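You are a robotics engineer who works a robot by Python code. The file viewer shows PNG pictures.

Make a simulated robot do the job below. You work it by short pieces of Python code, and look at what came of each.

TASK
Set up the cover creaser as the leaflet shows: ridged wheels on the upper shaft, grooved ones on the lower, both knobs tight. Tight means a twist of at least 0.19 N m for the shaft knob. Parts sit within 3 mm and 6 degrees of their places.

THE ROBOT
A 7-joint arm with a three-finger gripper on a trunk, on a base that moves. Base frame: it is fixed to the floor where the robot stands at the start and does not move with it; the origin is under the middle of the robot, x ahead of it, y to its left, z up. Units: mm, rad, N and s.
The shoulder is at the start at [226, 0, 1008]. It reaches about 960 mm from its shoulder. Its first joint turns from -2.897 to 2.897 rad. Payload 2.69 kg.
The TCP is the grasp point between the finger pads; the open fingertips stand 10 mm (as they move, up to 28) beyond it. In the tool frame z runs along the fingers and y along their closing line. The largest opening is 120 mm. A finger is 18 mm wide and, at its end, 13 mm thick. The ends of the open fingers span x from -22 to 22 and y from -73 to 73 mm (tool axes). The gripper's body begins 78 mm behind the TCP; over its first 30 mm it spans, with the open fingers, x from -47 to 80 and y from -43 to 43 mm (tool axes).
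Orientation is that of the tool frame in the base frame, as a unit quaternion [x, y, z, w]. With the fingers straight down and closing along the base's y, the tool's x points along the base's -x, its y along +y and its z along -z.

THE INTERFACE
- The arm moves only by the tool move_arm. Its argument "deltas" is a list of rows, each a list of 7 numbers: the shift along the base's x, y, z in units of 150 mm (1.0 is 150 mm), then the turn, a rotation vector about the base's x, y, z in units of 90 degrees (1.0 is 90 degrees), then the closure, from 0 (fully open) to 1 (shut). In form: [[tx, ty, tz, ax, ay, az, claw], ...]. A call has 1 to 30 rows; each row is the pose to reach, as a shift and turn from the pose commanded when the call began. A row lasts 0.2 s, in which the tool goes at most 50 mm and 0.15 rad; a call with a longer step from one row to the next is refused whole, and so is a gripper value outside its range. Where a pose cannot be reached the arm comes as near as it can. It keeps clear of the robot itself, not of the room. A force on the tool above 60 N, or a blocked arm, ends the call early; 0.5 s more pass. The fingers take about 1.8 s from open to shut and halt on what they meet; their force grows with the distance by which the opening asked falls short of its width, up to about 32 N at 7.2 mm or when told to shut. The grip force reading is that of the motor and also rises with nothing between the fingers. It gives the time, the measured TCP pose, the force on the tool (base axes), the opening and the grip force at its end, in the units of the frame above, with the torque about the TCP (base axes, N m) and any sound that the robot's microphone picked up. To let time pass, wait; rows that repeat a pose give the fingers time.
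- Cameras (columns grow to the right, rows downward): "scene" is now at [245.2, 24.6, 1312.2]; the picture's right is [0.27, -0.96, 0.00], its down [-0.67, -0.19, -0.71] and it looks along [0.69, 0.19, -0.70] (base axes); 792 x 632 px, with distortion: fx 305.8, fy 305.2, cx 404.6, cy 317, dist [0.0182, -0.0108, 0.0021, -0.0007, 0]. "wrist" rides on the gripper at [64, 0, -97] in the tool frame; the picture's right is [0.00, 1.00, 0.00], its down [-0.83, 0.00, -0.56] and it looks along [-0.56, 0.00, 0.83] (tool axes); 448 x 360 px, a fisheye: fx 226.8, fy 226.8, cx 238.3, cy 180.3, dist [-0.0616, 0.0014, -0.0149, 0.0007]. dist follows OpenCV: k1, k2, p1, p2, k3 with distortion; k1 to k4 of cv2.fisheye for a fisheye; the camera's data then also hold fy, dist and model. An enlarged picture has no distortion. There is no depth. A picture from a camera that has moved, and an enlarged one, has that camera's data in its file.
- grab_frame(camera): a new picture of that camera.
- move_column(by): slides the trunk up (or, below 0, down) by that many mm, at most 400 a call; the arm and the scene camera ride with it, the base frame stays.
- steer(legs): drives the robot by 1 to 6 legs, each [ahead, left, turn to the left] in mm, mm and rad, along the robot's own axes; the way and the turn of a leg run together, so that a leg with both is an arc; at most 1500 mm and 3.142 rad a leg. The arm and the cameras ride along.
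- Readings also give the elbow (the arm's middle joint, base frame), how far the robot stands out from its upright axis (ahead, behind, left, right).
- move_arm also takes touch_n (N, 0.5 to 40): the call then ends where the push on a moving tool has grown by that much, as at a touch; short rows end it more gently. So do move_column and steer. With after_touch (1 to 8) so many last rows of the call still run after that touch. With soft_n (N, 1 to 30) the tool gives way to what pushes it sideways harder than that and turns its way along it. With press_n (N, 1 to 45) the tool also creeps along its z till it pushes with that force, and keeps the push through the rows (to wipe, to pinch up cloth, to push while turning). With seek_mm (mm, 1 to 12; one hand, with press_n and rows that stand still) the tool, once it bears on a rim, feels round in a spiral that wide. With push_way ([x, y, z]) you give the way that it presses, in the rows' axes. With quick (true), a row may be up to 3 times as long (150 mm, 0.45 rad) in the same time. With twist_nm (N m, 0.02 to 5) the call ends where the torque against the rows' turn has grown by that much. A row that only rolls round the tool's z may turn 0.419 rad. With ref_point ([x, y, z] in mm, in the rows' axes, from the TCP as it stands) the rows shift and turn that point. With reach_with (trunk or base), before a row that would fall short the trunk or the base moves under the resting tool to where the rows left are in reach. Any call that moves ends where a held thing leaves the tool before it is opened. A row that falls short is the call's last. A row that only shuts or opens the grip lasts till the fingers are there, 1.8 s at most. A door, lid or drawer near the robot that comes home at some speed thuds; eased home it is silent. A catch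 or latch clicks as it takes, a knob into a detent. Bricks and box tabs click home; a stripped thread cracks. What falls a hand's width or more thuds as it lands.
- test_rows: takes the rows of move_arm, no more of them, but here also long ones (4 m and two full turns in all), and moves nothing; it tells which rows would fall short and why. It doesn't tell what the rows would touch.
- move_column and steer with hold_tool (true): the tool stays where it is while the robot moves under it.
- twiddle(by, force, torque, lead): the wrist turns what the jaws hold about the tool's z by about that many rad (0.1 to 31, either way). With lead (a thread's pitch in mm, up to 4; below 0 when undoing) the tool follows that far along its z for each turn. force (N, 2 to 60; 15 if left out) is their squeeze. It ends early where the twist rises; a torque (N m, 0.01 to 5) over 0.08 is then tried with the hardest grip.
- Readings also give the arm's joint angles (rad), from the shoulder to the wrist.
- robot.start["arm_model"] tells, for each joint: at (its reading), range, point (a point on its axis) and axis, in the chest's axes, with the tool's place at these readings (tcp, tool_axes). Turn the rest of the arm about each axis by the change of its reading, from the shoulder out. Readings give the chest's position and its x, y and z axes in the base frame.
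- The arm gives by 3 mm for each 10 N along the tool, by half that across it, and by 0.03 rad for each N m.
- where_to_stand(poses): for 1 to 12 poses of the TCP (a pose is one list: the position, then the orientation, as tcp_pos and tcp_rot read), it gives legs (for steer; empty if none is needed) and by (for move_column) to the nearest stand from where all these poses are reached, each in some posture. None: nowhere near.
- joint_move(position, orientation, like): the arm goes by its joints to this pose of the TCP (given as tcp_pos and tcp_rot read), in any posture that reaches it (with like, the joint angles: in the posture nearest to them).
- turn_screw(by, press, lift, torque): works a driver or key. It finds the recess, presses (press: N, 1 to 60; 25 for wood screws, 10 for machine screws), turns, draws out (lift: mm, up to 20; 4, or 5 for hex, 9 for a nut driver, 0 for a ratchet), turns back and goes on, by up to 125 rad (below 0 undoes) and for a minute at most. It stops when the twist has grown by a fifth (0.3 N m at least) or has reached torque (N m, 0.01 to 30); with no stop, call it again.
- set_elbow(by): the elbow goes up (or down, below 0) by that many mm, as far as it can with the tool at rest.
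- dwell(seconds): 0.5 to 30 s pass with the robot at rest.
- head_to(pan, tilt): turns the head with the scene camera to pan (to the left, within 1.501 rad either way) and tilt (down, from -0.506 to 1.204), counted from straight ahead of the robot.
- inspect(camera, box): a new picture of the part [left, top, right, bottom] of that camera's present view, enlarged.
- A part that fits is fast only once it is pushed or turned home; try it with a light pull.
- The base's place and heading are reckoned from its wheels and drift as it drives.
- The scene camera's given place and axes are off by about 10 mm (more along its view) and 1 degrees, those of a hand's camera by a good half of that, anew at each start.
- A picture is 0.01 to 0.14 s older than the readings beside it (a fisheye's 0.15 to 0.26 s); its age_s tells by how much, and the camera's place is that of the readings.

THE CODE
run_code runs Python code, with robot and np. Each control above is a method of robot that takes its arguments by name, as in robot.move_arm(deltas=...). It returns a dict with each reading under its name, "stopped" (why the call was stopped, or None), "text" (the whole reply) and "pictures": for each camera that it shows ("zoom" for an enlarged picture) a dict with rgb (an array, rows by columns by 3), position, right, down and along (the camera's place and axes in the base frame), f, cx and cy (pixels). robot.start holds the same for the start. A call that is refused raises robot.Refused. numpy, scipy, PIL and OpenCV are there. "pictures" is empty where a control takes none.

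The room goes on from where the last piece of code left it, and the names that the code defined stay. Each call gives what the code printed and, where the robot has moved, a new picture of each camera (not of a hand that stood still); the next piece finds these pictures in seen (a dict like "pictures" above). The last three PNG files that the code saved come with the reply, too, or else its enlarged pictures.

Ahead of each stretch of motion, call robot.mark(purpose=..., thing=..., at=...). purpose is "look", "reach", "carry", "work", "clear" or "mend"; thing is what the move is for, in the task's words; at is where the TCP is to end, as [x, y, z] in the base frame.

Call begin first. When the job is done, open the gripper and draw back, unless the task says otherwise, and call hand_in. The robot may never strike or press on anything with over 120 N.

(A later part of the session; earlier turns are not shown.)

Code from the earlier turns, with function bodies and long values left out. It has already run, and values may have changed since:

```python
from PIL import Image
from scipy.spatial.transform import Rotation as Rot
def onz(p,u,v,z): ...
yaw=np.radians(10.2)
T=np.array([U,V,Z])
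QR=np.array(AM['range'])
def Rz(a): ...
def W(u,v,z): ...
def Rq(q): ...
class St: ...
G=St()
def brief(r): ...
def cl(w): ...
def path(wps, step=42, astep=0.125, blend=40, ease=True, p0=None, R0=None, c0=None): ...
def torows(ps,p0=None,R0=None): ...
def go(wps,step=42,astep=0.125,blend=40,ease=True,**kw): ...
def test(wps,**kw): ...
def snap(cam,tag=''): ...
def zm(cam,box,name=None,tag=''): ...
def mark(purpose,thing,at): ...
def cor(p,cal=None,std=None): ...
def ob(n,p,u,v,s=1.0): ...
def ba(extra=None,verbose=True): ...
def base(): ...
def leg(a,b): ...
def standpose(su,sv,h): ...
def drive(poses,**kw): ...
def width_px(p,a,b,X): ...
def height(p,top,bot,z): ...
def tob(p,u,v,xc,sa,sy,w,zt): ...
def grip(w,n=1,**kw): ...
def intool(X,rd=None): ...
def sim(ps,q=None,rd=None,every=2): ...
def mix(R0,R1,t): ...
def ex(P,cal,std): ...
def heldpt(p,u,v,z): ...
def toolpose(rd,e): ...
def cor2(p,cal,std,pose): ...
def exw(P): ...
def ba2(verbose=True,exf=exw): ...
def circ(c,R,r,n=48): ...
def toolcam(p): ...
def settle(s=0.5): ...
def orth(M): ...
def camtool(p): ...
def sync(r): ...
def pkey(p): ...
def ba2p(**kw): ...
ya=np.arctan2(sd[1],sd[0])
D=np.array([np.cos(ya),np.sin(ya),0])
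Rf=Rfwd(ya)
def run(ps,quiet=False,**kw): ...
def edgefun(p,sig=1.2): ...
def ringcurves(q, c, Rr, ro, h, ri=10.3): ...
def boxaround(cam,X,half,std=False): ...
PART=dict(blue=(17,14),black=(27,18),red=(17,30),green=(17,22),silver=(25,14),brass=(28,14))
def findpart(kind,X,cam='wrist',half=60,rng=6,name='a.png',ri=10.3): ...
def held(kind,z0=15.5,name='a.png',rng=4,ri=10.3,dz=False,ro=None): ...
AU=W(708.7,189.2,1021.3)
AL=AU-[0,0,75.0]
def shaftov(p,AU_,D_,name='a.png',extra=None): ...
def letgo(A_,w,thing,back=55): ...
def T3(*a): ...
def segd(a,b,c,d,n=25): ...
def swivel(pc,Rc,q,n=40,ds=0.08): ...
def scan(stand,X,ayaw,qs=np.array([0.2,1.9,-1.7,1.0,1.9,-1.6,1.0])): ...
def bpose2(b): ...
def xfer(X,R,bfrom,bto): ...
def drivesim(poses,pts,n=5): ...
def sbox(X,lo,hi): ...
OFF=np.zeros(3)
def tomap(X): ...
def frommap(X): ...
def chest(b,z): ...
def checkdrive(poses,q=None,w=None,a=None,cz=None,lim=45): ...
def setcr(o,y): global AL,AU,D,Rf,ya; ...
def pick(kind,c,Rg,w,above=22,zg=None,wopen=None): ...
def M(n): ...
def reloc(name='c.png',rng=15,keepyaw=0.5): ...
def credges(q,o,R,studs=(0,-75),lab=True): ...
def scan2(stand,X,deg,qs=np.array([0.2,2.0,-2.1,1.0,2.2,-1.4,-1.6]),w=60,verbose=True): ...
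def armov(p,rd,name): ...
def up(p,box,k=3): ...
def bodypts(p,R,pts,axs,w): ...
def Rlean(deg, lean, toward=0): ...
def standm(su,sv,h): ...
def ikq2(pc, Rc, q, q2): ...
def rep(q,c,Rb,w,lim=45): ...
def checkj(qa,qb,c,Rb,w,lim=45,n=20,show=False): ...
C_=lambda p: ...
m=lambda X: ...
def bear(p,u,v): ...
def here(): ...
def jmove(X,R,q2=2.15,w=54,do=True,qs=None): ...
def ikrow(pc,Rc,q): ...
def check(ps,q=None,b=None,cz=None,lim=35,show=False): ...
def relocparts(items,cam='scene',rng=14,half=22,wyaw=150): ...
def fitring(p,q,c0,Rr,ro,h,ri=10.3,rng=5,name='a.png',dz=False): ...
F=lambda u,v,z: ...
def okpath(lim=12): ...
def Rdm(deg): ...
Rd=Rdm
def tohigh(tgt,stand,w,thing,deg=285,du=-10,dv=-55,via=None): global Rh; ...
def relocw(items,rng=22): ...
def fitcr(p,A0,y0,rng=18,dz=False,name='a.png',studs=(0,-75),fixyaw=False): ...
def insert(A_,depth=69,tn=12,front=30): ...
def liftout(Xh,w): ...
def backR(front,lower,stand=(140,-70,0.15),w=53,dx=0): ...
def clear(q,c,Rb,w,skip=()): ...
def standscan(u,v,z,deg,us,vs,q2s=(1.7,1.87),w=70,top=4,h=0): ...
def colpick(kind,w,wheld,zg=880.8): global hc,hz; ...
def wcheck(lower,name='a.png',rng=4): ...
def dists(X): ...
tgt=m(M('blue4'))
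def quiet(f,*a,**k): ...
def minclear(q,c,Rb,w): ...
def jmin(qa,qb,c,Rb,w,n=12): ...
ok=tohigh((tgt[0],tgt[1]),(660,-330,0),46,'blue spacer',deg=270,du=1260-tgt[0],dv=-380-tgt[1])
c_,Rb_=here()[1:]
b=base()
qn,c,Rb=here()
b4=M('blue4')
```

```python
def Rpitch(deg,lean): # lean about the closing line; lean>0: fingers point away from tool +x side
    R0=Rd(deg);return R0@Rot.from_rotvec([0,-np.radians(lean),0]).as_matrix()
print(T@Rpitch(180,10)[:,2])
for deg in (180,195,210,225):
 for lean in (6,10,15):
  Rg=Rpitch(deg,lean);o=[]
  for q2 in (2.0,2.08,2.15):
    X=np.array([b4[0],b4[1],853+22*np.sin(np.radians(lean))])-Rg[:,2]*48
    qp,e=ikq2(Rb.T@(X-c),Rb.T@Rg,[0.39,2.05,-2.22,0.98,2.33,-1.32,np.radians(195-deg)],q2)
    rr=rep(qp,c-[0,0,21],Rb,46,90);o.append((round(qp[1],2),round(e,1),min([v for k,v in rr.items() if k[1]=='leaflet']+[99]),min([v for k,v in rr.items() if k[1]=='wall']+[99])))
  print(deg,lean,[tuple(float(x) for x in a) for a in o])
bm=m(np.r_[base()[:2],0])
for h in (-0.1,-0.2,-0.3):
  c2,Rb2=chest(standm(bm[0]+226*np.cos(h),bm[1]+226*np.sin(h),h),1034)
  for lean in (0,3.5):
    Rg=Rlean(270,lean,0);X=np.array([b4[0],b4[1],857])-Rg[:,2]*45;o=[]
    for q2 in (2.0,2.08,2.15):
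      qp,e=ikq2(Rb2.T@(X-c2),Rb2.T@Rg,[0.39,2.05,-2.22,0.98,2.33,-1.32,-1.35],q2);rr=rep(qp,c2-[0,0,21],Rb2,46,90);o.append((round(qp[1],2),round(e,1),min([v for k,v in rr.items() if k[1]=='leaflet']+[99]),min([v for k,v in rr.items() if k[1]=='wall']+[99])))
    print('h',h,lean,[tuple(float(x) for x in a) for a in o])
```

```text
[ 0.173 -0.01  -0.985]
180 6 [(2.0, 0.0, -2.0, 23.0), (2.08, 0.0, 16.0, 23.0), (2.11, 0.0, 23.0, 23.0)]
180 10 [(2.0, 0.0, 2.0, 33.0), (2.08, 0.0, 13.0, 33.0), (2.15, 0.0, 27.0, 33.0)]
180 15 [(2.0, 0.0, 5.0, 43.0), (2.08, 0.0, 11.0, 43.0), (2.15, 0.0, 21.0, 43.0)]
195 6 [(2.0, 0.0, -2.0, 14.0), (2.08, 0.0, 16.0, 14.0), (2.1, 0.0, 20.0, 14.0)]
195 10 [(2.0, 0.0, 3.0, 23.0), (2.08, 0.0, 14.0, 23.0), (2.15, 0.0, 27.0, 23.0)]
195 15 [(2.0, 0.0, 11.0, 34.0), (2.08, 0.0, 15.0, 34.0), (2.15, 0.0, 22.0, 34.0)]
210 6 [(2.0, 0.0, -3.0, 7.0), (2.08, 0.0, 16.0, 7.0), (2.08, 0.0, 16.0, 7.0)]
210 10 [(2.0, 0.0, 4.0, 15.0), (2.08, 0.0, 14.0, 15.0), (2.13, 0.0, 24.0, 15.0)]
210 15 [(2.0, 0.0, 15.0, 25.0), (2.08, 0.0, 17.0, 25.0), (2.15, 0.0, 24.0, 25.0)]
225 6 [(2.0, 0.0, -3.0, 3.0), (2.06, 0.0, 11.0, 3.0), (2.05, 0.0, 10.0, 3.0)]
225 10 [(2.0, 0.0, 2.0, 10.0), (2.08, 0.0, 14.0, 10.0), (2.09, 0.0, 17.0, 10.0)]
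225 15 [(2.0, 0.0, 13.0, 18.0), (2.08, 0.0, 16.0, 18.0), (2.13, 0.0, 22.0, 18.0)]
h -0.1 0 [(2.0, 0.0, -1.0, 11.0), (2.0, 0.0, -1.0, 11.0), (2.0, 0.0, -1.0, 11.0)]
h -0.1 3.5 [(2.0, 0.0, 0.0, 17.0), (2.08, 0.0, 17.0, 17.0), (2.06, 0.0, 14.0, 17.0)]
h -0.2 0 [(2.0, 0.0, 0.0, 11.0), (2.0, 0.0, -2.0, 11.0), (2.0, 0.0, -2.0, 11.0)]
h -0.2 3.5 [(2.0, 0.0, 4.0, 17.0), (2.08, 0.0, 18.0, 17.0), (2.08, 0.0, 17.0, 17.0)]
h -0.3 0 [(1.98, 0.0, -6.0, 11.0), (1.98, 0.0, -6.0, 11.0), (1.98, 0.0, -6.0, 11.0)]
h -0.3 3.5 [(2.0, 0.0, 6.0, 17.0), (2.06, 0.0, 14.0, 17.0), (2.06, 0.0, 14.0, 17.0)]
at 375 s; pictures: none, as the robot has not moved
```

```python
LEAN=8;Rg=Rpitch(180,LEAN);zg=882.4
Xg=np.array([b4[0],b4[1],859.5])-Rg[:,2]*(zg-859.5)/np.cos(np.radians(LEAN));print(m(Xg))
Xp=Xg+[0,0,26]
jmove(Xp,Rg,2.15,w=46,do=False,qs=[0.55,2.13,-2.46,0.99,2.55,-1.17,0.1])
qn,c,Rb=here();qp,e=ikq2(Rb.T@(Xp-c),Rb.T@Rg,[0.55,2.13,-2.46,0.99,2.55,-1.17,0.1],2.15);checkj(qn,qp,c,Rb,46,show=True)
for q2 in (2.0,2.03,2.08,2.15):
    qp,e=ikq2(Rb.T@(Xp-c),Rb.T@Rg,[0.55,2.13,-2.46,0.99,2.55,-1.17,0.1],q2);print(np.round(qp,2),rep(qp,c,Rb,46),rep(qp,c-[0,0,26],Rb,46))
```

```text
[1320.655 -454.878  882.4  ]
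like [ 0.55  2.12 -2.45  0.97  2.54 -1.19  0.04] e0.0
  joint near: {('elbow', 'leaflet'): (44, 0.45), ('forearm', 'leaflet'): (37, 0.6), ('body', 'wall'): (22, 0.9), ('knuckles', 'wall'): (39, 1.0), ('fingers', 'table'): (28, 0.95), ('fingers', 'wall'): (36, 1.0), ('wrist', 'wall'): (40, 1.0)}
    [1244. -350. 1190.]
    [1267. -313. 1101.]
    [1280. -309. 1020.]
    [1290. -333.  957.]
    [1303. -383.  918.]
    [1321. -455.  908.]
  joint near: {('elbow', 'leaflet'): (44, 0.45), ('forearm', 'leaflet'): (37, 0.6), ('body', 'wall'): (22, 0.9), ('knuckles', 'wall'): (39, 1.0), ('fingers', 'table'): (28, 0.95), ('fingers', 'wall'): (36, 1.0), ('wrist', 'wall'): (40, 1.0)}
[ 0.66  2.   -2.09  0.97  2.2  -1.3   0.16] {('fingers', 'wall'): 36, ('knuckles', 'wall'): 39, ('body', 'wall'): 24, ('wrist', 'wall'): 40, ('forearm', 'leaflet'): 20} {('fingers', 'wall'): 36, ('knuckles', 'wall'): 39, ('body', 'wall'): 24, ('wrist', 'wall'): 40, ('forearm', 'leaflet'): -4, ('elbow', 'leaflet'): 33}
[ 0.64  2.03 -2.16  0.97  2.27 -1.27  0.14] {('fingers', 'wall'): 36, ('knuckles', 'wall'): 39, ('body', 'wall'): 24, ('wrist', 'wall'): 40, ('forearm', 'leaflet'): 25} {('fingers', 'wall'): 36, ('knuckles', 'wall'): 39, ('body', 'wall'): 24, ('wrist', 'wall'): 40, ('forearm', 'leaflet'): 1, ('elbow', 'leaflet'): 37}
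[ 0.6   2.08 -2.31  0.97  2.41 -1.23  0.09] {('fingers', 'wall'): 36, ('knuckles', 'wall'): 39, ('body', 'wall'): 24, ('wrist', 'wall'): 40, ('forearm', 'leaflet'): 36} {('fingers', 'wall'): 36, ('knuckles', 'wall'): 39, ('body', 'wall'): 24, ('wrist', 'wall'): 40, ('forearm', 'leaflet'): 11, ('elbow', 'leaflet'): 44}
[ 0.55  2.12 -2.45  0.97  2.54 -1.19  0.04] {('fingers', 'wall'): 36, ('knuckles', 'wall'): 39, ('body', 'wall'): 24, ('wrist', 'wall'): 40} {('fingers', 'wall'): 36, ('knuckles', 'wall'): 39, ('body', 'wall'): 24, ('wrist', 'wall'): 40, ('forearm', 'leaflet'): 21}
at 375 s; pictures: none, as the robot has not moved
```

```python
mark('reach','blue spacer',Xg)
jmove(Xp,Rg,2.15,w=46,qs=[0.55,2.13,-2.46,0.99,2.55,-1.17,0.1]);settle()
b4n=findpart('blue',b4,half=40,rng=8,name='a.png')
ax_=G.p+G.R[:,2]*(zg-859.5)/np.cos(np.radians(LEAN));print('ring - grasp axis (u,v)',T@(b4n-ax_),'tilt',np.degrees(Rot.from_matrix(Rg.T@G.R).as_rotvec()))
qn,c,Rb=here();print(qn,rep(qn,c-[0,0,G.p[2]-zg],Rb,46))
```

```text
like [ 0.55  2.12 -2.45  0.97  2.54 -1.19  0.04] e0.0
  joint near: {('elbow', 'leaflet'): (44, 0.45), ('forearm', 'leaflet'): (37, 0.6), ('body', 'wall'): (22, 0.9), ('knuckles', 'wall'): (39, 1.0), ('fingers', 'table'): (28, 0.95), ('fingers', 'wall'): (36, 1.0), ('wrist', 'wall'): (40, 1.0)}
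t 377.5 stop: None tcp [1360.99, -293.28, 908.24] uvz [1287.545 -529.655  908.24 ] F [-0.3, 0.3, 0.3] Tq [0.0, 0.03, -0.02] w 46.2 ff 0.1
   q [0.595, 2.082, -2.32, 0.967, 2.417, -1.22, 0.084] elbow [ 896.686 -514.927 1190.   ] base [445.1, -256.1, 0.132] chest z 1035.2
   > stops so far: 1
  now near {('fingers', 'wall'): 35, ('knuckles', 'wall'): 39, ('body', 'wall'): 24, ('wrist', 'wall'): 39, ('forearm', 'leaflet'): 37}
blue at [1288.571 -528.774  864.   ] shift [-0.977  2.008  0.   ]
ring - grasp axis (u,v) [ -2.122   0.911 -21.337] tilt [-0.002 -0.061 -0.44 ]
[ 0.595  2.084 -2.318  0.967  2.416 -1.22   0.082] {('fingers', 'wall'): 34, ('knuckles', 'wall'): 38, ('body', 'wall'): 23, ('wrist', 'wall'): 39, ('forearm', 'leaflet'): 13, ('elbow', 'leaflet'): 45}
at 378 s; pictures: scene, wrist, a.png
```

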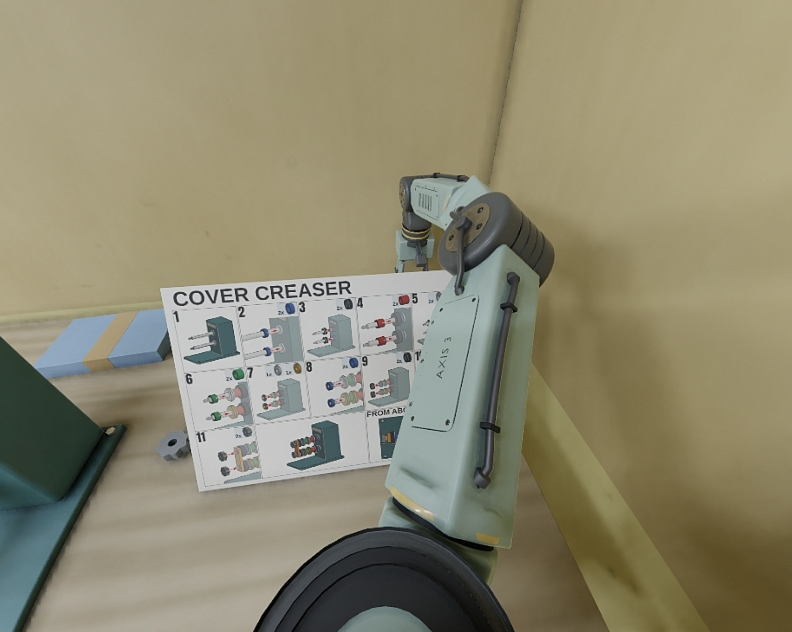

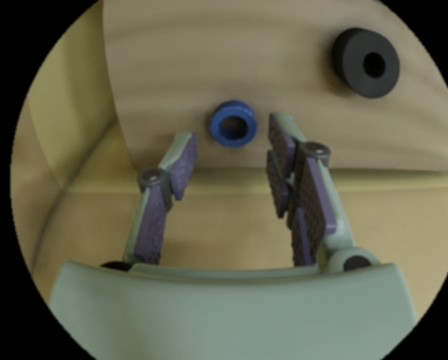

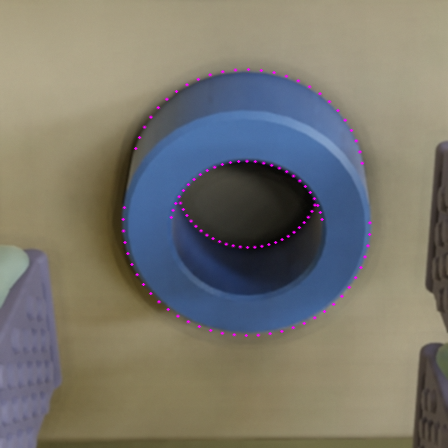

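```python
r=robot.set_elbow(by=40);sync(r);brief(r)
qn,c,Rb=here();rr=rep(qn,c-[0,0,G.p[2]-zg],Rb,46);print(rr)
print('tilt',np.degrees(Rot.from_matrix(Rg.T@G.R).as_rotvec()),'off',T@(G.p-Xp))
if min(rr.values())>=17:
    r=robot.move_column(by=-float(G.p[2]-zg),touch_n=6);sync(r);brief(r);print(rep(*here(),46))
    Rgrasp=G.R.copy();r=grip(22);Rgrasp2=Rq(G.r['tcp_rot']);pg=G.meas.copy()
    Rr=Rgrasp2.T@Rd(180);c0=Rgrasp2.T@(np.array([b4n[0],b4n[1],864])-pg);print('expected top centre in tool',c0,np.degrees(Rot.from_matrix(Rr).as_rotvec()))
    def heldR(kind,c0,Rr,rng=4,name='c.png',ri=10.3):
        ro,h=PART[kind];p=zm('wrist',[232-70,150-70,232+70,150+70]);q=toolcam(p)
        c=fitring(p,q,np.array(c0,float),Rr,ro,h,ri=ri,rng=rng,name=name);print('held',kind,c);return c
    hc=heldR('blue',c0,Rr,rng=5)
```

```text
t 378.8 stop: None tcp [1360.78, -293.09, 908.24] uvz [1287.372 -529.431  908.24 ] F [0.2, 0.1, 0.1] Tq [0.05, -0.02, 0.01] w 46.2 ff 0.0
   q [0.508, 2.149, -2.55, 0.967, 2.635, -1.166, -0.005] elbow [ 898.682 -491.409 1207.1  ] base [445.1, -256.2, 0.132] chest z 1033.8
   > out of reach, approached as far as the arm can: row 1
   > stops so far: 1
{('fingers', 'wall'): 36, ('knuckles', 'wall'): 39, ('body', 'wall'): 25, ('wrist', 'wall'): 40, ('forearm', 'leaflet'): 26}
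tilt [-0.012 -0.07  -0.462] off [ 1.037  1.157 -0.155]
t 380.9 stop: None tcp [1359.57, -293.74, 883.63] uvz [1286.066 -529.857  883.63 ] F [-0.4, 0.2, -0.3] Tq [0.01, -0.01, -0.01] w 46.2 ff 0.1
   q [0.506, 2.147, -2.553, 0.97, 2.637, -1.159, -0.003] elbow [ 899.251 -489.378 1183.3  ] base [445.1, -256.2, 0.132] chest z 1010.5
   > stops so far: 1
{('fingers', 'wall'): 35, ('knuckles', 'wall'): 39, ('body', 'wall'): 24, ('wrist', 'wall'): 40, ('forearm', 'leaflet'): 28}
t 381.6 stop: None tcp [1359.52, -294.52, 882.09] uvz [1285.879 -530.616  882.09 ] F [-0.4, 0.3, 0.4] Tq [-0.01, 0.0, 0.01] w 33.1 ff 27.4
   q [0.506, 2.147, -2.553, 0.972, 2.637, -1.157, -0.003] elbow [ 899.251 -489.378 1183.3  ] base [445.2, -256.2, 0.132] chest z 1010.4
   > mean force: [0.36, 0.2, 0.17]
   > joints allow a turn about the tool's z of: [2.967, -3.142]
   > stops so far: 1
expected top centre in tool [-0.035  1.996 18.275] [-0.023  8.031  0.45 ]
held blue [ 1.85   0.262 18.01 ]
at 382 s; pictures: scene, wrist, c.png
```

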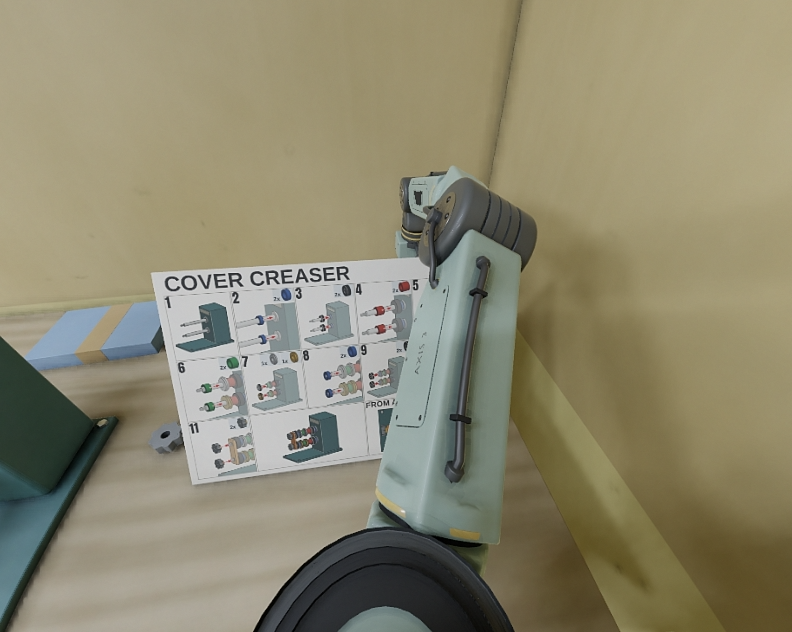

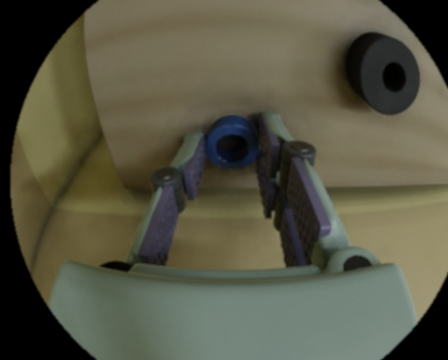

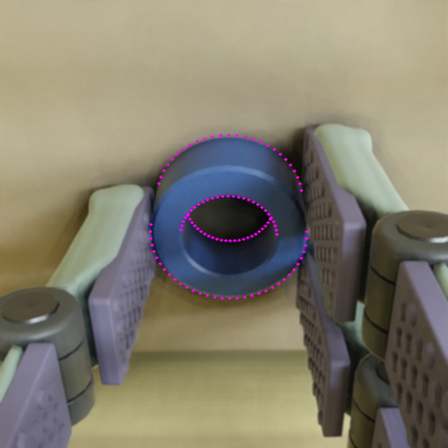

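```python
mark('carry','blue spacer',AL+D*33)
up=G.r['trunk travel left (down, up)'][1]-2
r=robot.move_column(by=float(up));sync(r);brief(r)
for Xh,Rh in ((F(1240,-360,1190),Rlean(280,30,0)),(F(1240,-330,1195),Rlean(270,35,0))):
    jmove(Xh,Rh,2.05,w=33,do=False)
    qn,c,Rb=here();qp,e=ikq2(Rb.T@(Xh-c),Rb.T@Rh,qn,2.05);checkj(qn,qp,c,Rb,33,show=True);checkdrive([standm(140,-70,0.15)],qp,33)
    qp,e=ikq2(Rb.T@(Xh-c),Rb.T@Rh,qn,1.9);checkj(qn,qp,c,Rb,33);checkdrive([standm(140,-70,0.15)],qp,33)
```

```text
t 382.7 stop: None tcp [1360.26, -294.37, 907.04] uvz [1286.633 -530.599  907.04 ] F [-0.4, 0.8, -0.5] Tq [-0.01, -0.01, -0.02] w 33.1 ff 31.5
   q [0.503, 2.152, -2.564, 0.97, 2.649, -1.161, -0.009] elbow [ 899.099 -489.655 1205.5  ] base [445.2, -256.2, 0.132] chest z 1034.2
   > stops so far: 1
like [ 0.94  2.05 -1.13  1.37  1.72 -1.61 -1.15] e0.0
  joint near: {('fingers', 'table'): (28, 0.0), ('fingers', 'wall'): (36, 0.0), ('knuckles', 'wall'): (39, 0.0), ('body', 'wall'): (24, 0.0), ('wrist', 'wall'): (40, 0.0)}
    [1320. -456.  908.]
    [1304. -407.  922.]
    [1291. -370.  961.]
    [1279. -349. 1021.]
    [1265. -345. 1099.]
    [1240. -360. 1190.]
  joint near: {('fingers', 'table'): (28, 0.0), ('fingers', 'wall'): (36, 0.0), ('knuckles', 'wall'): (39, 0.0), ('body', 'wall'): (24, 0.0), ('wrist', 'wall'): (40, 0.0)}
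  drive near: {('fingers', 'leaflet'): (36, np.float64(0.4))} base u max 417 v min -309
  joint near: {('fingers', 'table'): (25, 0.05), ('fingers', 'wall'): (36, 0.0), ('knuckles', 'wall'): (39, 0.0), ('body', 'wall'): (24, 0.1), ('wrist', 'wall'): (40, 0.0), ('forearm', 'leaflet'): (42, 0.35)}
  drive near: {('fingers', 'leaflet'): (36, np.float64(0.4))} base u max 417 v min -309
like [ 0.94  2.05 -1.11  1.47  1.67 -1.54 -0.89] e0.0
  joint near: {('fingers', 'table'): (28, 0.05), ('fingers', 'wall'): (36, 0.0), ('knuckles', 'wall'): (39, 0.0), ('body', 'wall'): (24, 0.0), ('wrist', 'wall'): (40, 0.0)}
    [1320. -456.  908.]
    [1303. -402.  918.]
    [1290. -360.  955.]
    [1279. -332. 1016.]
    [1265. -322. 1097.]
    [1240. -330. 1195.]
  joint near: {('fingers', 'table'): (28, 0.05), ('fingers', 'wall'): (36, 0.0), ('knuckles', 'wall'): (39, 0.0), ('body', 'wall'): (24, 0.0), ('wrist', 'wall'): (40, 0.0)}
  drive near: {('fingers', 'leaflet'): (41, np.float64(0.4))} base u max 417 v min -309
  joint near: {('fingers', 'table'): (22, 0.1), ('fingers', 'wall'): (36, 0.0), ('knuckles', 'wall'): (39, 0.0), ('body', 'wall'): (24, 0.0), ('wrist', 'wall'): (40, 0.0), ('forearm', 'leaflet'): (40, 0.35)}
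  drive near: {('fingers', 'leaflet'): (41, np.float64(0.4))} base u max 417 v min -309
at 383 s; pictures: scene, wrist
```

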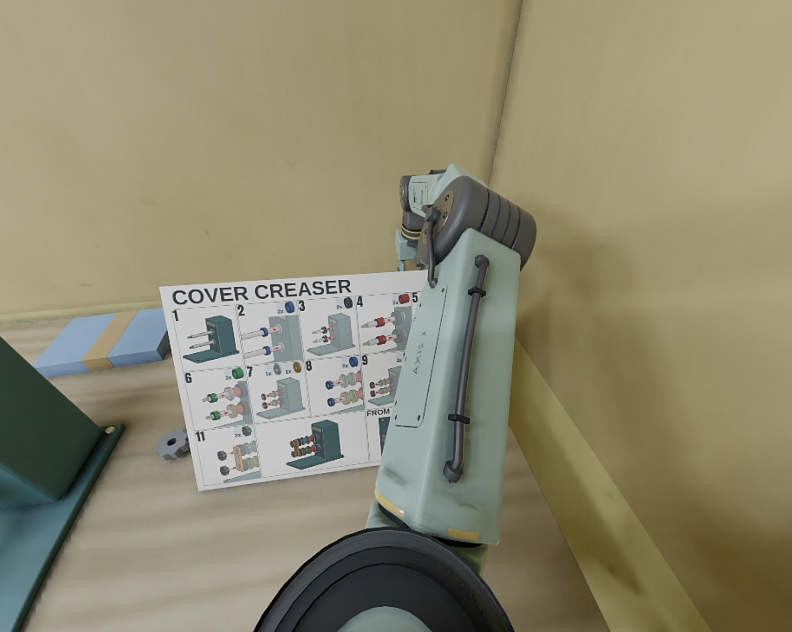

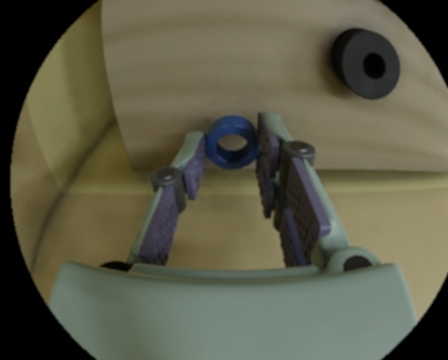

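```python
jmove(F(1240,-360,1190),Rlean(280,30,0),2.05,w=33)
bR=standm(140,-70,0.15);checkdrive([bR],w=33);drive([bR])
o,y=reloc('b.png',rng=24);print(G.score)
if G.score>520: setcr(o+D*1.5,y+np.radians(0.15))
hc=heldR('blue',hc,Rr,rng=4)
```

```text
like [ 0.94  2.05 -1.13  1.37  1.72 -1.61 -1.15] e0.0
  joint near: {('fingers', 'table'): (28, 0.0), ('fingers', 'wall'): (36, 0.0), ('knuckles', 'wall'): (39, 0.0), ('body', 'wall'): (24, 0.0), ('wrist', 'wall'): (40, 0.0)}
t 385.7 stop: None tcp [1268.89, -210.03, 1190.5] uvz [1211.643 -431.412 1190.5  ] F [-0.1, 0.2, -0.8] Tq [0.01, -0.01, 0.02] w 33.1 ff 31.3
   q [0.916, 2.014, -1.086, 1.37, 1.672, -1.651, -1.148] elbow [ 827.538 -583.567 1203.2  ] base [445.2, -256.2, 0.132] chest z 1033.4
   > stops so far: 1
  now near {}
  drive near: {('fingers', 'leaflet'): (36, np.float64(0.4))} base u max 417 v min -309
legs [[-482.129  245.757    0.136]]
t 389.3 stop: None tcp [740.8, 47.56, 1190.53] uvz [ 737.514  -84.376 1190.53 ] F [-0.6, -0.2, -0.4] Tq [-0.01, -0.01, 0.0] w 33.1 ff 31.3
   q [0.916, 2.014, -1.087, 1.368, 1.67, -1.649, -1.148] elbow [ 376.889 -285.554 1201.4  ] base [-71.6, -103.5, 0.265] chest z 1034.2
   > stops so far: 1
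creaser shift along,left 1.9 0.8 dz 0.0 yaw -0.57 deg score 659
658.7287298767875
AU [ 717.408  149.566 1021.3  ] yaw 7.046142071706946 OFF [-19.146  42.374   0.067]
held blue [ 1.889  0.192 18.005]
at 389 s; pictures: scene, wrist, b.png, c.png
```

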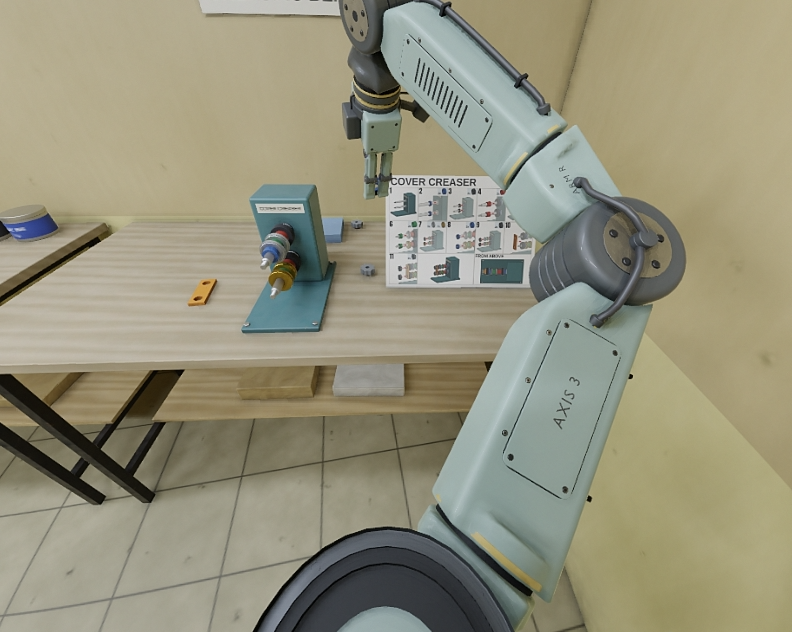

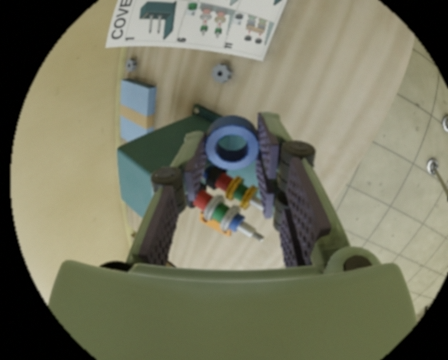

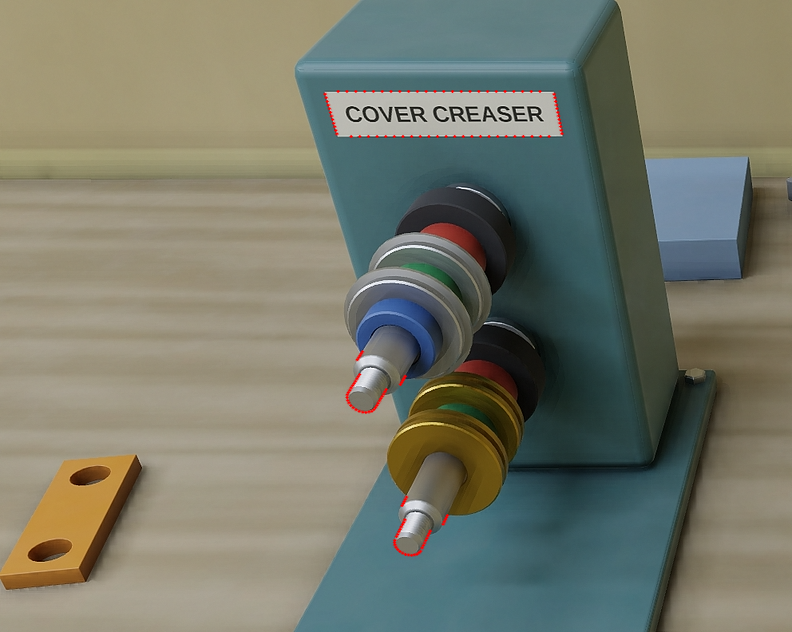

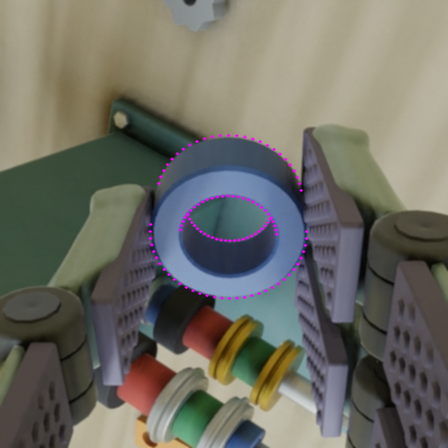

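```python
def ringpose(A_,s,Rr,hc):
    Rt=Rf@Rot.from_rotvec([0,-Rot.from_matrix(Rr).as_rotvec()[1],0]).as_matrix();return A_+D*s-Rt@hc,Rt
Xi,Rt=ringpose(AL,-41,Rr,hc);print('ring axis',Rt@Rr[:,2]-D,'tool z',T@Rt[:,2],m(Xi))
wp=[(Xi-D*15+W(0,-55,30),mix(G.R,Rt,0.85),None),(Xi,Rt,None)]
q=check(path(wp,blend=70),lim=40)
if okpath(18):
    go(wp,blend=70);settle();print('off',Rf.T@(G.p-Xi),'tilt',np.degrees(Rot.from_matrix(Rt.T@G.R).as_rotvec()))
    p=zm('wrist',[150,3,320,190]);o,y=fitcr(p,AU-[0,0,0.6],ya,rng=4,studs=(-75,),dz=True,name='a.png')
```

```text
ring axis [ 0.    -0.001 -0.   ] tool z [ 0.989 -0.054 -0.14 ] [649.61  188.676 946.945]
rows 14 err 0.0 limit room [1.93 0.18 0.65 0.23 1.26 0.22 1.86] end q [ 0.43  1.9  -1.91  2.24  0.33 -1.78 -1.06] elbow [ 486. -132. 1139.]
  near: {('fingers', 'shaftL'): (31, 13)}
t 392.5 stop: None tcp [620.72, 267.57, 945.88] uvz [658.292 153.421 945.88 ] F [0.3, 0.0, -0.1] Tq [0.01, 0.03, -0.03] w 33.1 ff 31.4
   q [0.407, 1.943, -1.939, 2.241, 0.367, -1.768, -1.0] elbow [ 467.635 -147.136 1150.4  ] base [-71.8, -103.5, 0.265] chest z 1033.9
   > joints allow a turn about the tool's z of: [5.585, -2.094]
   > stops so far: 1
off [ 0.072 -0.444 -0.193] tilt [-0.114 -0.105  0.474]
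creaser shift along,left 3.1 0.1 dz -0.6 yaw 0.23 deg score 266
at 393 s; pictures: scene, wrist, a.png
```

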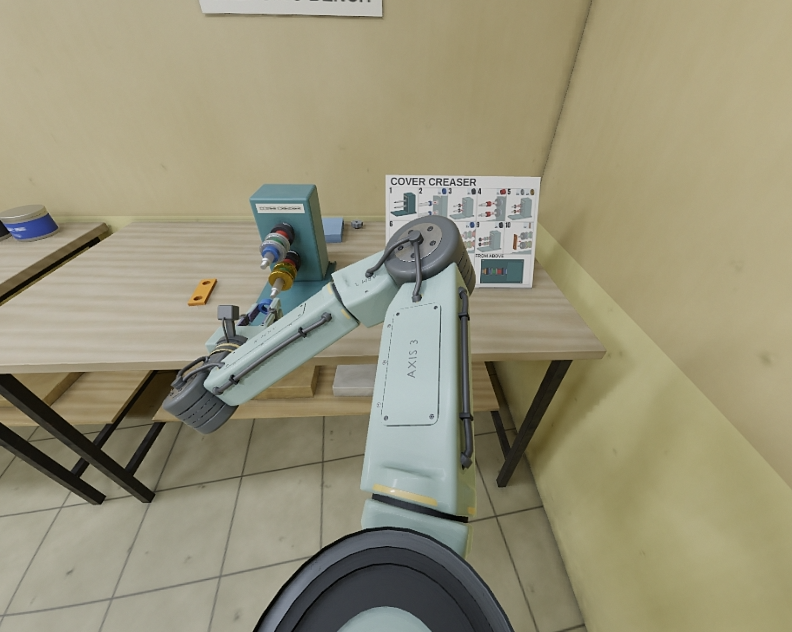

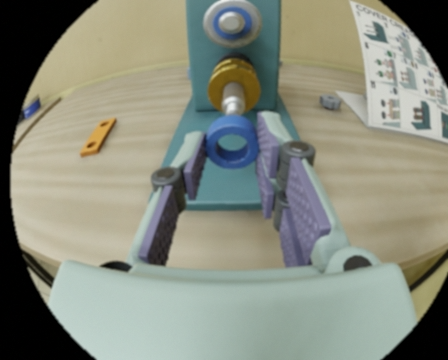

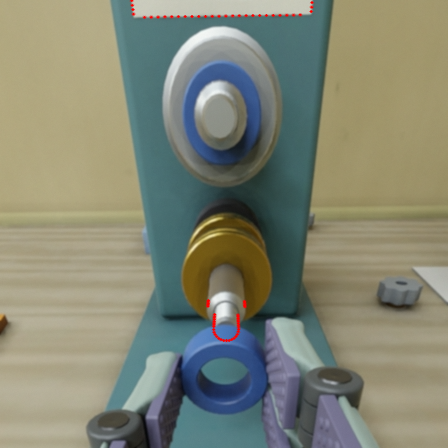

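```python
X1,_=ringpose(AL,-26,Rr,hc);X2,_=ringpose(AL,57,Rr,hc)
q=check(path([(X1,Rt,None),(X2,Rt,None)],step=10,blend=6),lim=30)
r=go([(X1,Rt,None),(X2,Rt,None)],step=10,blend=6,touch_n=12)
e=Rf.T@(G.meas+Rt@hc-AL);print('rear face',e,'front at %.1f'%(e[2]+14))
```

```text
rows 12 err 0.0 limit room [2.4  0.24 0.64 0.34 2.51 0.25 1.86] end q [ 0.46  1.86 -1.92  1.98  0.28 -1.52 -1.14] elbow [ 488. -143. 1125.]
  near: {('fingers', 'shaftL'): (-17, 11), ('knuckles', 'shaftL'): (-12, 11), ('fingers', 'shaftU'): (26, 9), ('knuckles', 'shaftU'): (24, 11)}
t 397.7 stop: stopped in row 12: the force on the tool changed by as much as was asked; the commanded pose now lies on the row's line, as far along as the tool got tcp [710.67, 277.92, 946.91] uvz [748.654 147.679 946.91 ] F [-2.3, 0.7, 0.2] Tq [0.0, -0.01, -0.03] w 33.1 ff 32.0
   q [0.452, 1.881, -1.936, 2.007, 0.288, -1.534, -1.117] elbow [ 472.601 -167.538 1129.   ] base [-71.7, -103.4, 0.265] chest z 1034.1
   > joints allow a turn about the tool's z of: [5.585, -2.094]
   > stops so far: 1
   > stopped in row 12: the force on the tool changed by as much as was asked; the commanded pose now lies on the row's line, as far along as the tool got
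rear face [-0.039  0.353 49.395] front at 63.4
at 398 s; pictures: scene, wrist
```

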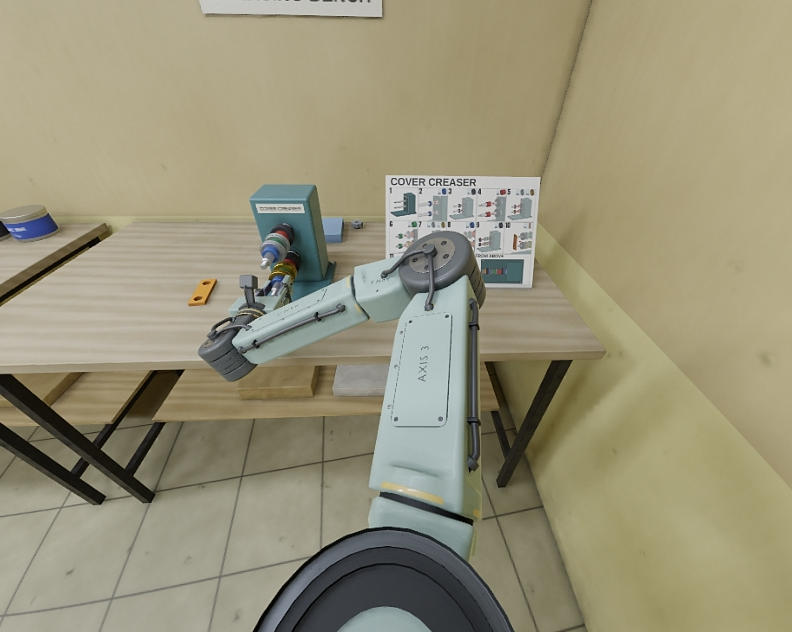

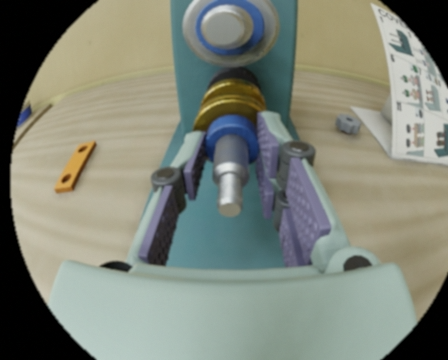

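```python
p=snap('scene');pc_=C_(p);print('foot',m(onz(pc_,503,485,0)),'leg top',m(onz(pc_,562,362,830)),'corner',m(onz(pc_,607,352,850)))
for zz in (250,350,450,550): print('shelf front if z',zz,m(onz(pc_,300,413,zz)),m(onz(pc_,495,408,zz)))
def scanb(name,w,zg,opts,bus=(420,432),bvs=(-200,-240,-280),hs=(0.1,0,-0.15,-0.3),q2=2.14,top=6):
    X0=M(name);out=[]
    for bu in bus:
      for bv in bvs:
        for h in hs:
          c,Rb=chest(standm(bu+226*np.cos(h),bv+226*np.sin(h),h),1034)
          for deg,lean in opts:
            Rg=Rpitch(deg,lean);z=zg+22*abs(np.sin(np.radians(lean)))-1;X=np.array([X0[0],X0[1],861])-Rg[:,2]*(z-861)+[0,0,24]
            qp,e=ikq2(Rb.T@(X-c),Rb.T@Rg,[0.55,2.1,-2.2,1.2,2.3,-1.2,np.radians(185-deg)],q2)
            if e>0.5: continue
            out.append((minclear(qp,c-[0,0,24],Rb,w),bu,bv,h,deg,lean,np.round(qp,2)))
    for o in sorted(out,key=lambda o:-o[0][0])[:top]: print('  ',o)
    return out
for n in ('blk3','blk4'):
    print(n);o_=scanb(n,76,883,[(270,0),(225,0),(180,0)])
```

```text
foot [ 676.318 -523.108    0.   ] leg top [ 609.383 -456.196  830.   ] corner [ 620.045 -556.96   850.   ]
shelf front if z 250 [872.18  305.582 250.   ] [ 876.714 -491.996  250.   ]
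shelf front if z 350 [806.399 270.705 350.   ] [ 810.519 -454.122  350.   ]
shelf front if z 450 [740.618 235.827 450.   ] [ 744.324 -416.249  450.   ]
shelf front if z 550 [674.836 200.95  550.   ] [ 678.13  -378.375  550.   ]
blk3
   ((27, ('forearm', 'leaflet')), 432, -280, -0.15, 270, 0, array([ 0.47,  2.14, -2.11,  1.29,  2.29, -1.31, -1.17]))
   ((27, ('forearm', 'leaflet')), 432, -280, -0.15, 225, 0, array([ 0.47,  2.14, -2.11,  1.29,  2.29, -1.31, -0.38]))
   ((27, ('forearm', 'leaflet')), 432, -280, -0.15, 180, 0, array([ 0.47,  2.14, -2.11,  1.29,  2.29, -1.31,  0.4 ]))
   ((27, ('forearm', 'leaflet')), 432, -280, -0.3, 270, 0, array([ 0.24,  2.14, -2.14,  1.25,  2.31, -1.31, -1.13]))
   ((27, ('forearm', 'leaflet')), 432, -280, -0.3, 225, 0, array([ 0.24,  2.14, -2.14,  1.25,  2.31, -1.31, -0.35]))
   ((27, ('forearm', 'leaflet')), 432, -280, -0.3, 180, 0, array([ 0.24,  2.14, -2.14,  1.25,  2.31, -1.31,  0.44]))
blk4
   ((9, ('forearm', 'leaflet')), 432, -280, -0.3, 270, 0, array([ 0.51,  2.14, -1.82,  1.69,  2.13, -1.3 , -0.85]))
   ((9, ('forearm', 'leaflet')), 432, -280, -0.3, 225, 0, array([ 0.51,  2.14, -1.82,  1.69,  2.13, -1.3 , -0.06]))
   ((9, ('forearm', 'leaflet')), 432, -280, -0.3, 180, 0, array([ 0.51,  2.14, -1.82,  1.69,  2.13, -1.3 ,  0.73]))
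   ((8, ('forearm', 'leaflet')), 420, -280, -0.3, 270, 0, array([ 0.48,  2.14, -1.85,  1.64,  2.14, -1.3 , -0.87]))
   ((8, ('forearm', 'leaflet')), 420, -280, -0.3, 225, 0, array([ 0.48,  2.14, -1.85,  1.64,  2.14, -1.3 , -0.09]))
   ((8, ('forearm', 'leaflet')), 420, -280, -0.3, 180, 0, array([ 0.48,  2.14, -1.85,  1.64,  2.14, -1.3 ,  0.7 ]))
at 398 s; pictures: none, as the robot has not moved
```

```python
opts=[(180,l) for l in (-8,-12,-16)]+[(270,l) for l in (-12,12)]+[(225,l) for l in (-10,-15)]+[(200,-12),(200,-16)]
for bu,bv in ((432,-268),(436,-240),(410,-290),(385,-315)):
    print(bu,bv,round(np.hypot(676-bu,-523-bv)));o_=scanb('blk4',76,882,opts,bus=(bu,),bvs=(bv,),hs=(0.1,0,-0.15,-0.3),top=4)
print('blk3')
for bu,bv in ((432,-268),(410,-290)):
    o_=scanb('blk3',76,883,[(270,0)],bus=(bu,),bvs=(bv,),hs=(0.1,0,-0.15,-0.3),top=4)
```

```text
432 -268 353
   ((22, ('forearm', 'leaflet')), 432, -268, -0.3, 180, -16, array([ 0.31,  2.14, -2.05,  1.38,  2.39, -1.53,  0.5 ]))
   ((22, ('forearm', 'leaflet')), 432, -268, -0.3, 200, -16, array([ 0.28,  2.14, -2.03,  1.4 ,  2.3 , -1.56,  0.22]))
   ((21, ('forearm', 'leaflet')), 432, -268, -0.15, 180, -16, array([ 0.54,  2.14, -2.02,  1.41,  2.36, -1.54,  0.47]))
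   ((21, ('forearm', 'leaflet')), 432, -268, -0.15, 200, -16, array([ 0.52,  2.14, -2.  ,  1.44,  2.27, -1.56,  0.19]))
436 -240 371
   ((21, ('forearm', 'leaflet')), 436, -240, -0.3, 180, -16, array([ 0.37,  2.14, -2.03,  1.39,  2.37, -1.54,  0.47]))
   ((21, ('forearm', 'leaflet')), 436, -240, -0.3, 200, -16, array([ 0.35,  2.14, -2.02,  1.42,  2.28, -1.56,  0.19]))
   ((20, ('forearm', 'leaflet')), 436, -240, -0.15, 200, -16, array([ 0.58,  2.14, -1.99,  1.45,  2.26, -1.57,  0.15]))
   ((19, ('forearm', 'leaflet')), 436, -240, -0.15, 180, -16, array([ 0.6 ,  2.14, -2.01,  1.42,  2.35, -1.54,  0.43]))
410 -290 354
   ((21, ('forearm', 'leaflet')), 410, -290, -0.3, 200, -16, array([ 0.16,  2.14, -2.13,  1.28,  2.36, -1.57,  0.18]))
   ((20, ('forearm', 'leaflet')), 410, -290, -0.15, 180, -16, array([ 0.43,  2.14, -2.11,  1.31,  2.41, -1.54,  0.44]))
   ((20, ('forearm', 'leaflet')), 410, -290, -0.15, 200, -16, array([ 0.4 ,  2.14, -2.09,  1.33,  2.32, -1.57,  0.16]))
   ((20, ('forearm', 'leaflet')), 410, -290, -0.3, 180, -16, array([ 0.19,  2.14, -2.15,  1.26,  2.45, -1.54,  0.47]))
385 -315 358
   ((17, ('forearm', 'leaflet')), 385, -315, -0.15, 180, -16, array([ 0.28,  2.14, -2.24,  1.17,  2.5 , -1.55,  0.4 ]))
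   ((17, ('forearm', 'leaflet')), 385, -315, -0.15, 200, -16, array([ 0.26,  2.14, -2.22,  1.19,  2.4 , -1.57,  0.11]))
   ((17, ('forearm', 'leaflet')), 385, -315, -0.3, 180, -16, array([ 0.03,  2.14, -2.31,  1.11,  2.55, -1.55,  0.41]))
   ((17, ('forearm', 'leaflet')), 385, -315, -0.3, 200, -16, array([ 0.01,  2.14, -2.29,  1.13,  2.46, -1.57,  0.12]))
blk3
   ((27, ('forearm', 'leaflet')), 432, -268, -0.3, 270, 0, array([ 0.26,  2.14, -2.14,  1.25,  2.32, -1.31, -1.15]))
   ((26, ('forearm', 'leaflet')), 432, -268, -0.15, 270, 0, array([ 0.49,  2.14, -2.11,  1.28,  2.3 , -1.31, -1.19]))
   ((24, ('forearm', 'leaflet')), 432, -268, 0, 270, 0, array([ 0.69,  2.14, -2.11,  1.28,  2.3 , -1.31, -1.25]))
   ((23, ('forearm', 'leaflet')), 432, -268, 0.1, 270, 0, array([ 0.81,  2.14, -2.14,  1.25,  2.31, -1.31, -1.3 ]))
   ((25, ('forearm', 'leaflet')), 410, -290, -0.3, 270, 0, array([ 0.13,  2.14, -2.27,  1.13,  2.41, -1.31, -1.2 ]))
   ((24, ('forearm', 'leaflet')), 410, -290, -0.15, 270, 0, array([ 0.36,  2.14, -2.22,  1.17,  2.37, -1.31, -1.22]))
   ((23, ('forearm', 'leaflet')), 410, -290, 0, 270, 0, array([ 0.57,  2.14, -2.22,  1.17,  2.37, -1.31, -1.28]))
   ((22, ('forearm', 'leaflet')), 410, -290, 0.1, 270, 0, array([ 0.69,  2.14, -2.24,  1.15,  2.39, -1.31, -1.33]))
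at 398 s; pictures: none, as the robot has not moved
```

```python
SB=(430+226*np.cos(-0.15),-265+226*np.sin(-0.15),-0.15);print(SB)
t3=m(M('blk3'));bP=standm(*SB);c,Rb=chest(bP,1034)
Xb=G.p-D*(Rf.T@(G.p-AL))[2]-D*55
for hu,hv,deg in ((1230,-300,275),(1230,-340,275),(1240,-320,270),(1220,-280,270)):
    Xh=F(hu,hv,1190);Rh=Rlean(deg,30,0);Xt,Rt_=xfer(Xh,Rh,bP,base())
    wp=[(Xb,Rt,None),(Xb-D*12+W(0,-15,55),mix(Rt,Rt_,0.12),None),(Xt,Rt_,cl(76))]
    q=check(path(wp,blend=35,c0=cl(50)),lim=40);checkdrive([bP],q,76)
    X=np.r_[M('blk3')[:2],909];Rg=Rd(270)
    qp,e=ikq2(Rb.T@(X-c),Rb.T@Rg,q,2.1);print(np.round(qp,2),e);checkj(q,qp,c,Rb,76)
```

```text
(np.float64(653.4622636135456), np.float64(-298.7730179390334), -0.15)
rows 16 err 0.0 limit room [2.21 0.23 0.64 0.31 1.31 0.22 1.89] end q [ 0.64  1.93 -0.97  1.46  1.55 -1.78 -0.91] elbow [ 450. -199. 1181.]
  near: {('fingers', 'shaftU'): (24, 5), ('fingers', 'shaftL'): (-3, 0), ('knuckles', 'shaftU'): (38, 0), ('knuckles', 'shaftL'): (17, 0)}
  drive near: {('fingers', 'leaflet'): (26, np.float64(0.65))} base u max 430 v min -265
[ 0.51  2.1  -2.04  1.27  2.23 -1.35 -1.17] 7.440559668264419e-14
  joint near: {('forearm', 'leaflet'): (42, 1.0), ('fingers', 'table'): (31, 1.0)}
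rows 16 err 0.0 limit room [2.15 0.24 0.64 0.31 1.3  0.23 1.89] end q [ 0.71  1.92 -0.96  1.46  1.56 -1.77 -0.99] elbow [ 441. -222. 1176.]
  near: {('fingers', 'shaftU'): (23, 5), ('fingers', 'shaftL'): (-3, 0), ('knuckles', 'shaftU'): (38, 0), ('knuckles', 'shaftL'): (17, 0)}
  drive near: {('fingers', 'leaflet'): (26, np.float64(0.65))} base u max 430 v min -265
[ 0.51  2.1  -2.04  1.27  2.23 -1.35 -1.17] 7.440559668264419e-14
  joint near: {('forearm', 'leaflet'): (42, 1.0), ('fingers', 'table'): (31, 1.0)}
rows 17 err 0.0 limit room [2.2  0.24 0.64 0.31 1.32 0.22 1.89] end q [ 0.65  1.92 -0.97  1.42  1.54 -1.78 -0.88] elbow [ 449. -204. 1178.]
  near: {('fingers', 'shaftU'): (22, 6), ('fingers', 'shaftL'): (-3, 0), ('knuckles', 'shaftU'): (38, 0), ('knuckles', 'shaftL'): (17, 0)}
  drive near: {('fingers', 'leaflet'): (27, np.float64(0.65))} base u max 430 v min -265
[ 0.51  2.1  -2.04  1.27  2.23 -1.35 -1.17] 1.0726381372616354e-13
  joint near: {('forearm', 'leaflet'): (42, 1.0), ('fingers', 'table'): (31, 1.0)}
rows 17 err 0.0 limit room [2.23 0.22 0.64 0.31 1.3  0.22 1.89] end q [ 0.62  1.94 -0.97  1.5   1.56 -1.79 -0.77] elbow [ 450. -193. 1184.]
  near: {('fingers', 'shaftU'): (26, 5), ('fingers', 'shaftL'): (-3, 0), ('knuckles', 'shaftU'): (38, 0), ('knuckles', 'shaftL'): (17, 0)}
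  drive near: {('fingers', 'leaflet'): (27, np.float64(0.65))} base u max 430 v min -265
[ 0.51  2.1  -2.04  1.27  2.23 -1.35 -1.17] 7.440559668264419e-14
  joint near: {('forearm', 'leaflet'): (42, 1.0), ('fingers', 'table'): (31, 1.0)}
at 398 s; pictures: none, as the robot has not moved
```

```python
Xb=G.p-D*(Rf.T@(G.p-AL))[2]-D*60
mark('clear','blue spacer',Xb);grip(50,quiet=True);r=go([(Xb,Rt,None)])
pz=zm('wrist',[150,3,320,190],'a.png')
Xh=F(1230,-310,1200);Rh=Rlean(272,30,0);Xt,Rt_=xfer(Xh,Rh,bP,base())
wp=[(G.p-D*10+W(0,-15,55),mix(G.R,Rt_,0.12),None),(Xt,Rt_,cl(76))]
q=check(path(wp,blend=60),lim=40);checkdrive([bP],q,76)
if okpath(18):
    mark('reach','black spacer',np.r_[M('blk3')[:2],883]);go(wp,blend=60);checkdrive([bP]);drive([bP]);settle()
    relocw([('blk3','black'),('blk4','black')],rng=26)
    b=base();print('base map',m(np.r_[b[:2],0]),'head',b[2]+OFF[2]-yaw)
    Image.fromarray(pz['rgb']).save('b.png')
```

```text
t 399.7 stop: None tcp [620.95, 266.54, 945.46] uvz [658.336 152.367 945.46 ] F [-0.6, 0.2, 0.2] Tq [0.02, -0.01, 0.01] w 50.0 ff 0.1
   q [0.431, 1.89, -1.906, 2.241, 0.328, -1.782, -1.059] elbow [ 474.832 -160.218 1136.3  ] base [-71.8, -103.4, 0.265] chest z 1034.1
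   > joints allow a turn about the tool's z of: [5.585, -2.094]
   > stops so far: 1
rows 15 err 0.0 limit room [2.2  0.22 0.74 0.3  1.31 0.22 1.93] end q [ 0.65  1.95 -0.96  1.43  1.56 -1.79 -0.89] elbow [ 447. -201. 1185.]
  near: {('fingers', 'shaftL'): (39, 0), ('fingers', 'shaftU'): (27, 3)}
  drive near: {('fingers', 'leaflet'): (36, np.float64(0.65))} base u max 430 v min -265
t 403.3 stop: None tcp [678.3, 178.49, 1199.07] uvz [ 699.188   55.552 1199.07 ] F [-0.4, 0.0, 0.3] Tq [-0.01, 0.02, -0.01] w 78.7 ff 0.1
   q [0.593, 1.888, -0.888, 1.428, 1.468, -1.871, -0.899] elbow [ 446.731 -210.232 1165.6  ] base [-71.8, -103.4, 0.265] chest z 1032.6
   > joints allow a turn about the tool's z of: [3.84, -2.094]
   > stops so far: 1
  drive near: {('fingers', 'leaflet'): (35, np.float64(0.65)), ('elbow', 'leaflet'): (45, np.float64(1.0))} base u max 430 v min -265
legs [[ 511.483 -163.686   -0.304]]
t 406.7 stop: None tcp [1254.94, -172.11, 1198.91] uvz [1204.628 -391.621 1198.91 ] F [-0.1, -0.1, -0.2] Tq [-0.04, -0.03, -0.04] w 76.1 ff 0.1
   q [0.595, 1.888, -0.888, 1.428, 1.466, -1.869, -0.901] elbow [ 876.844 -567.037 1166.6  ] base [455.7, -212.1, -0.056] chest z 1031.6
   > stops so far: 1
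black at [1236.414 -438.362  868.   ] shift [ 2.926 -3.374  0.   ]
black at [1142.933 -411.308  868.   ] shift [ 3.579 -3.28   0.   ]
OFF [-19.146  42.374   0.067] -> [-23.452  44.449   0.068] res [-0.304 -0.091  0.304  0.091]
AU [ 721.055  146.563 1021.3  ] yaw 7.0065741500214 OFF [-23.452  44.449   0.068]
base map [ 429.247 -266.975    0.   ] head -0.16616752160927734
at 407 s; pictures: scene, wrist, t.png, a.png, b.png
```

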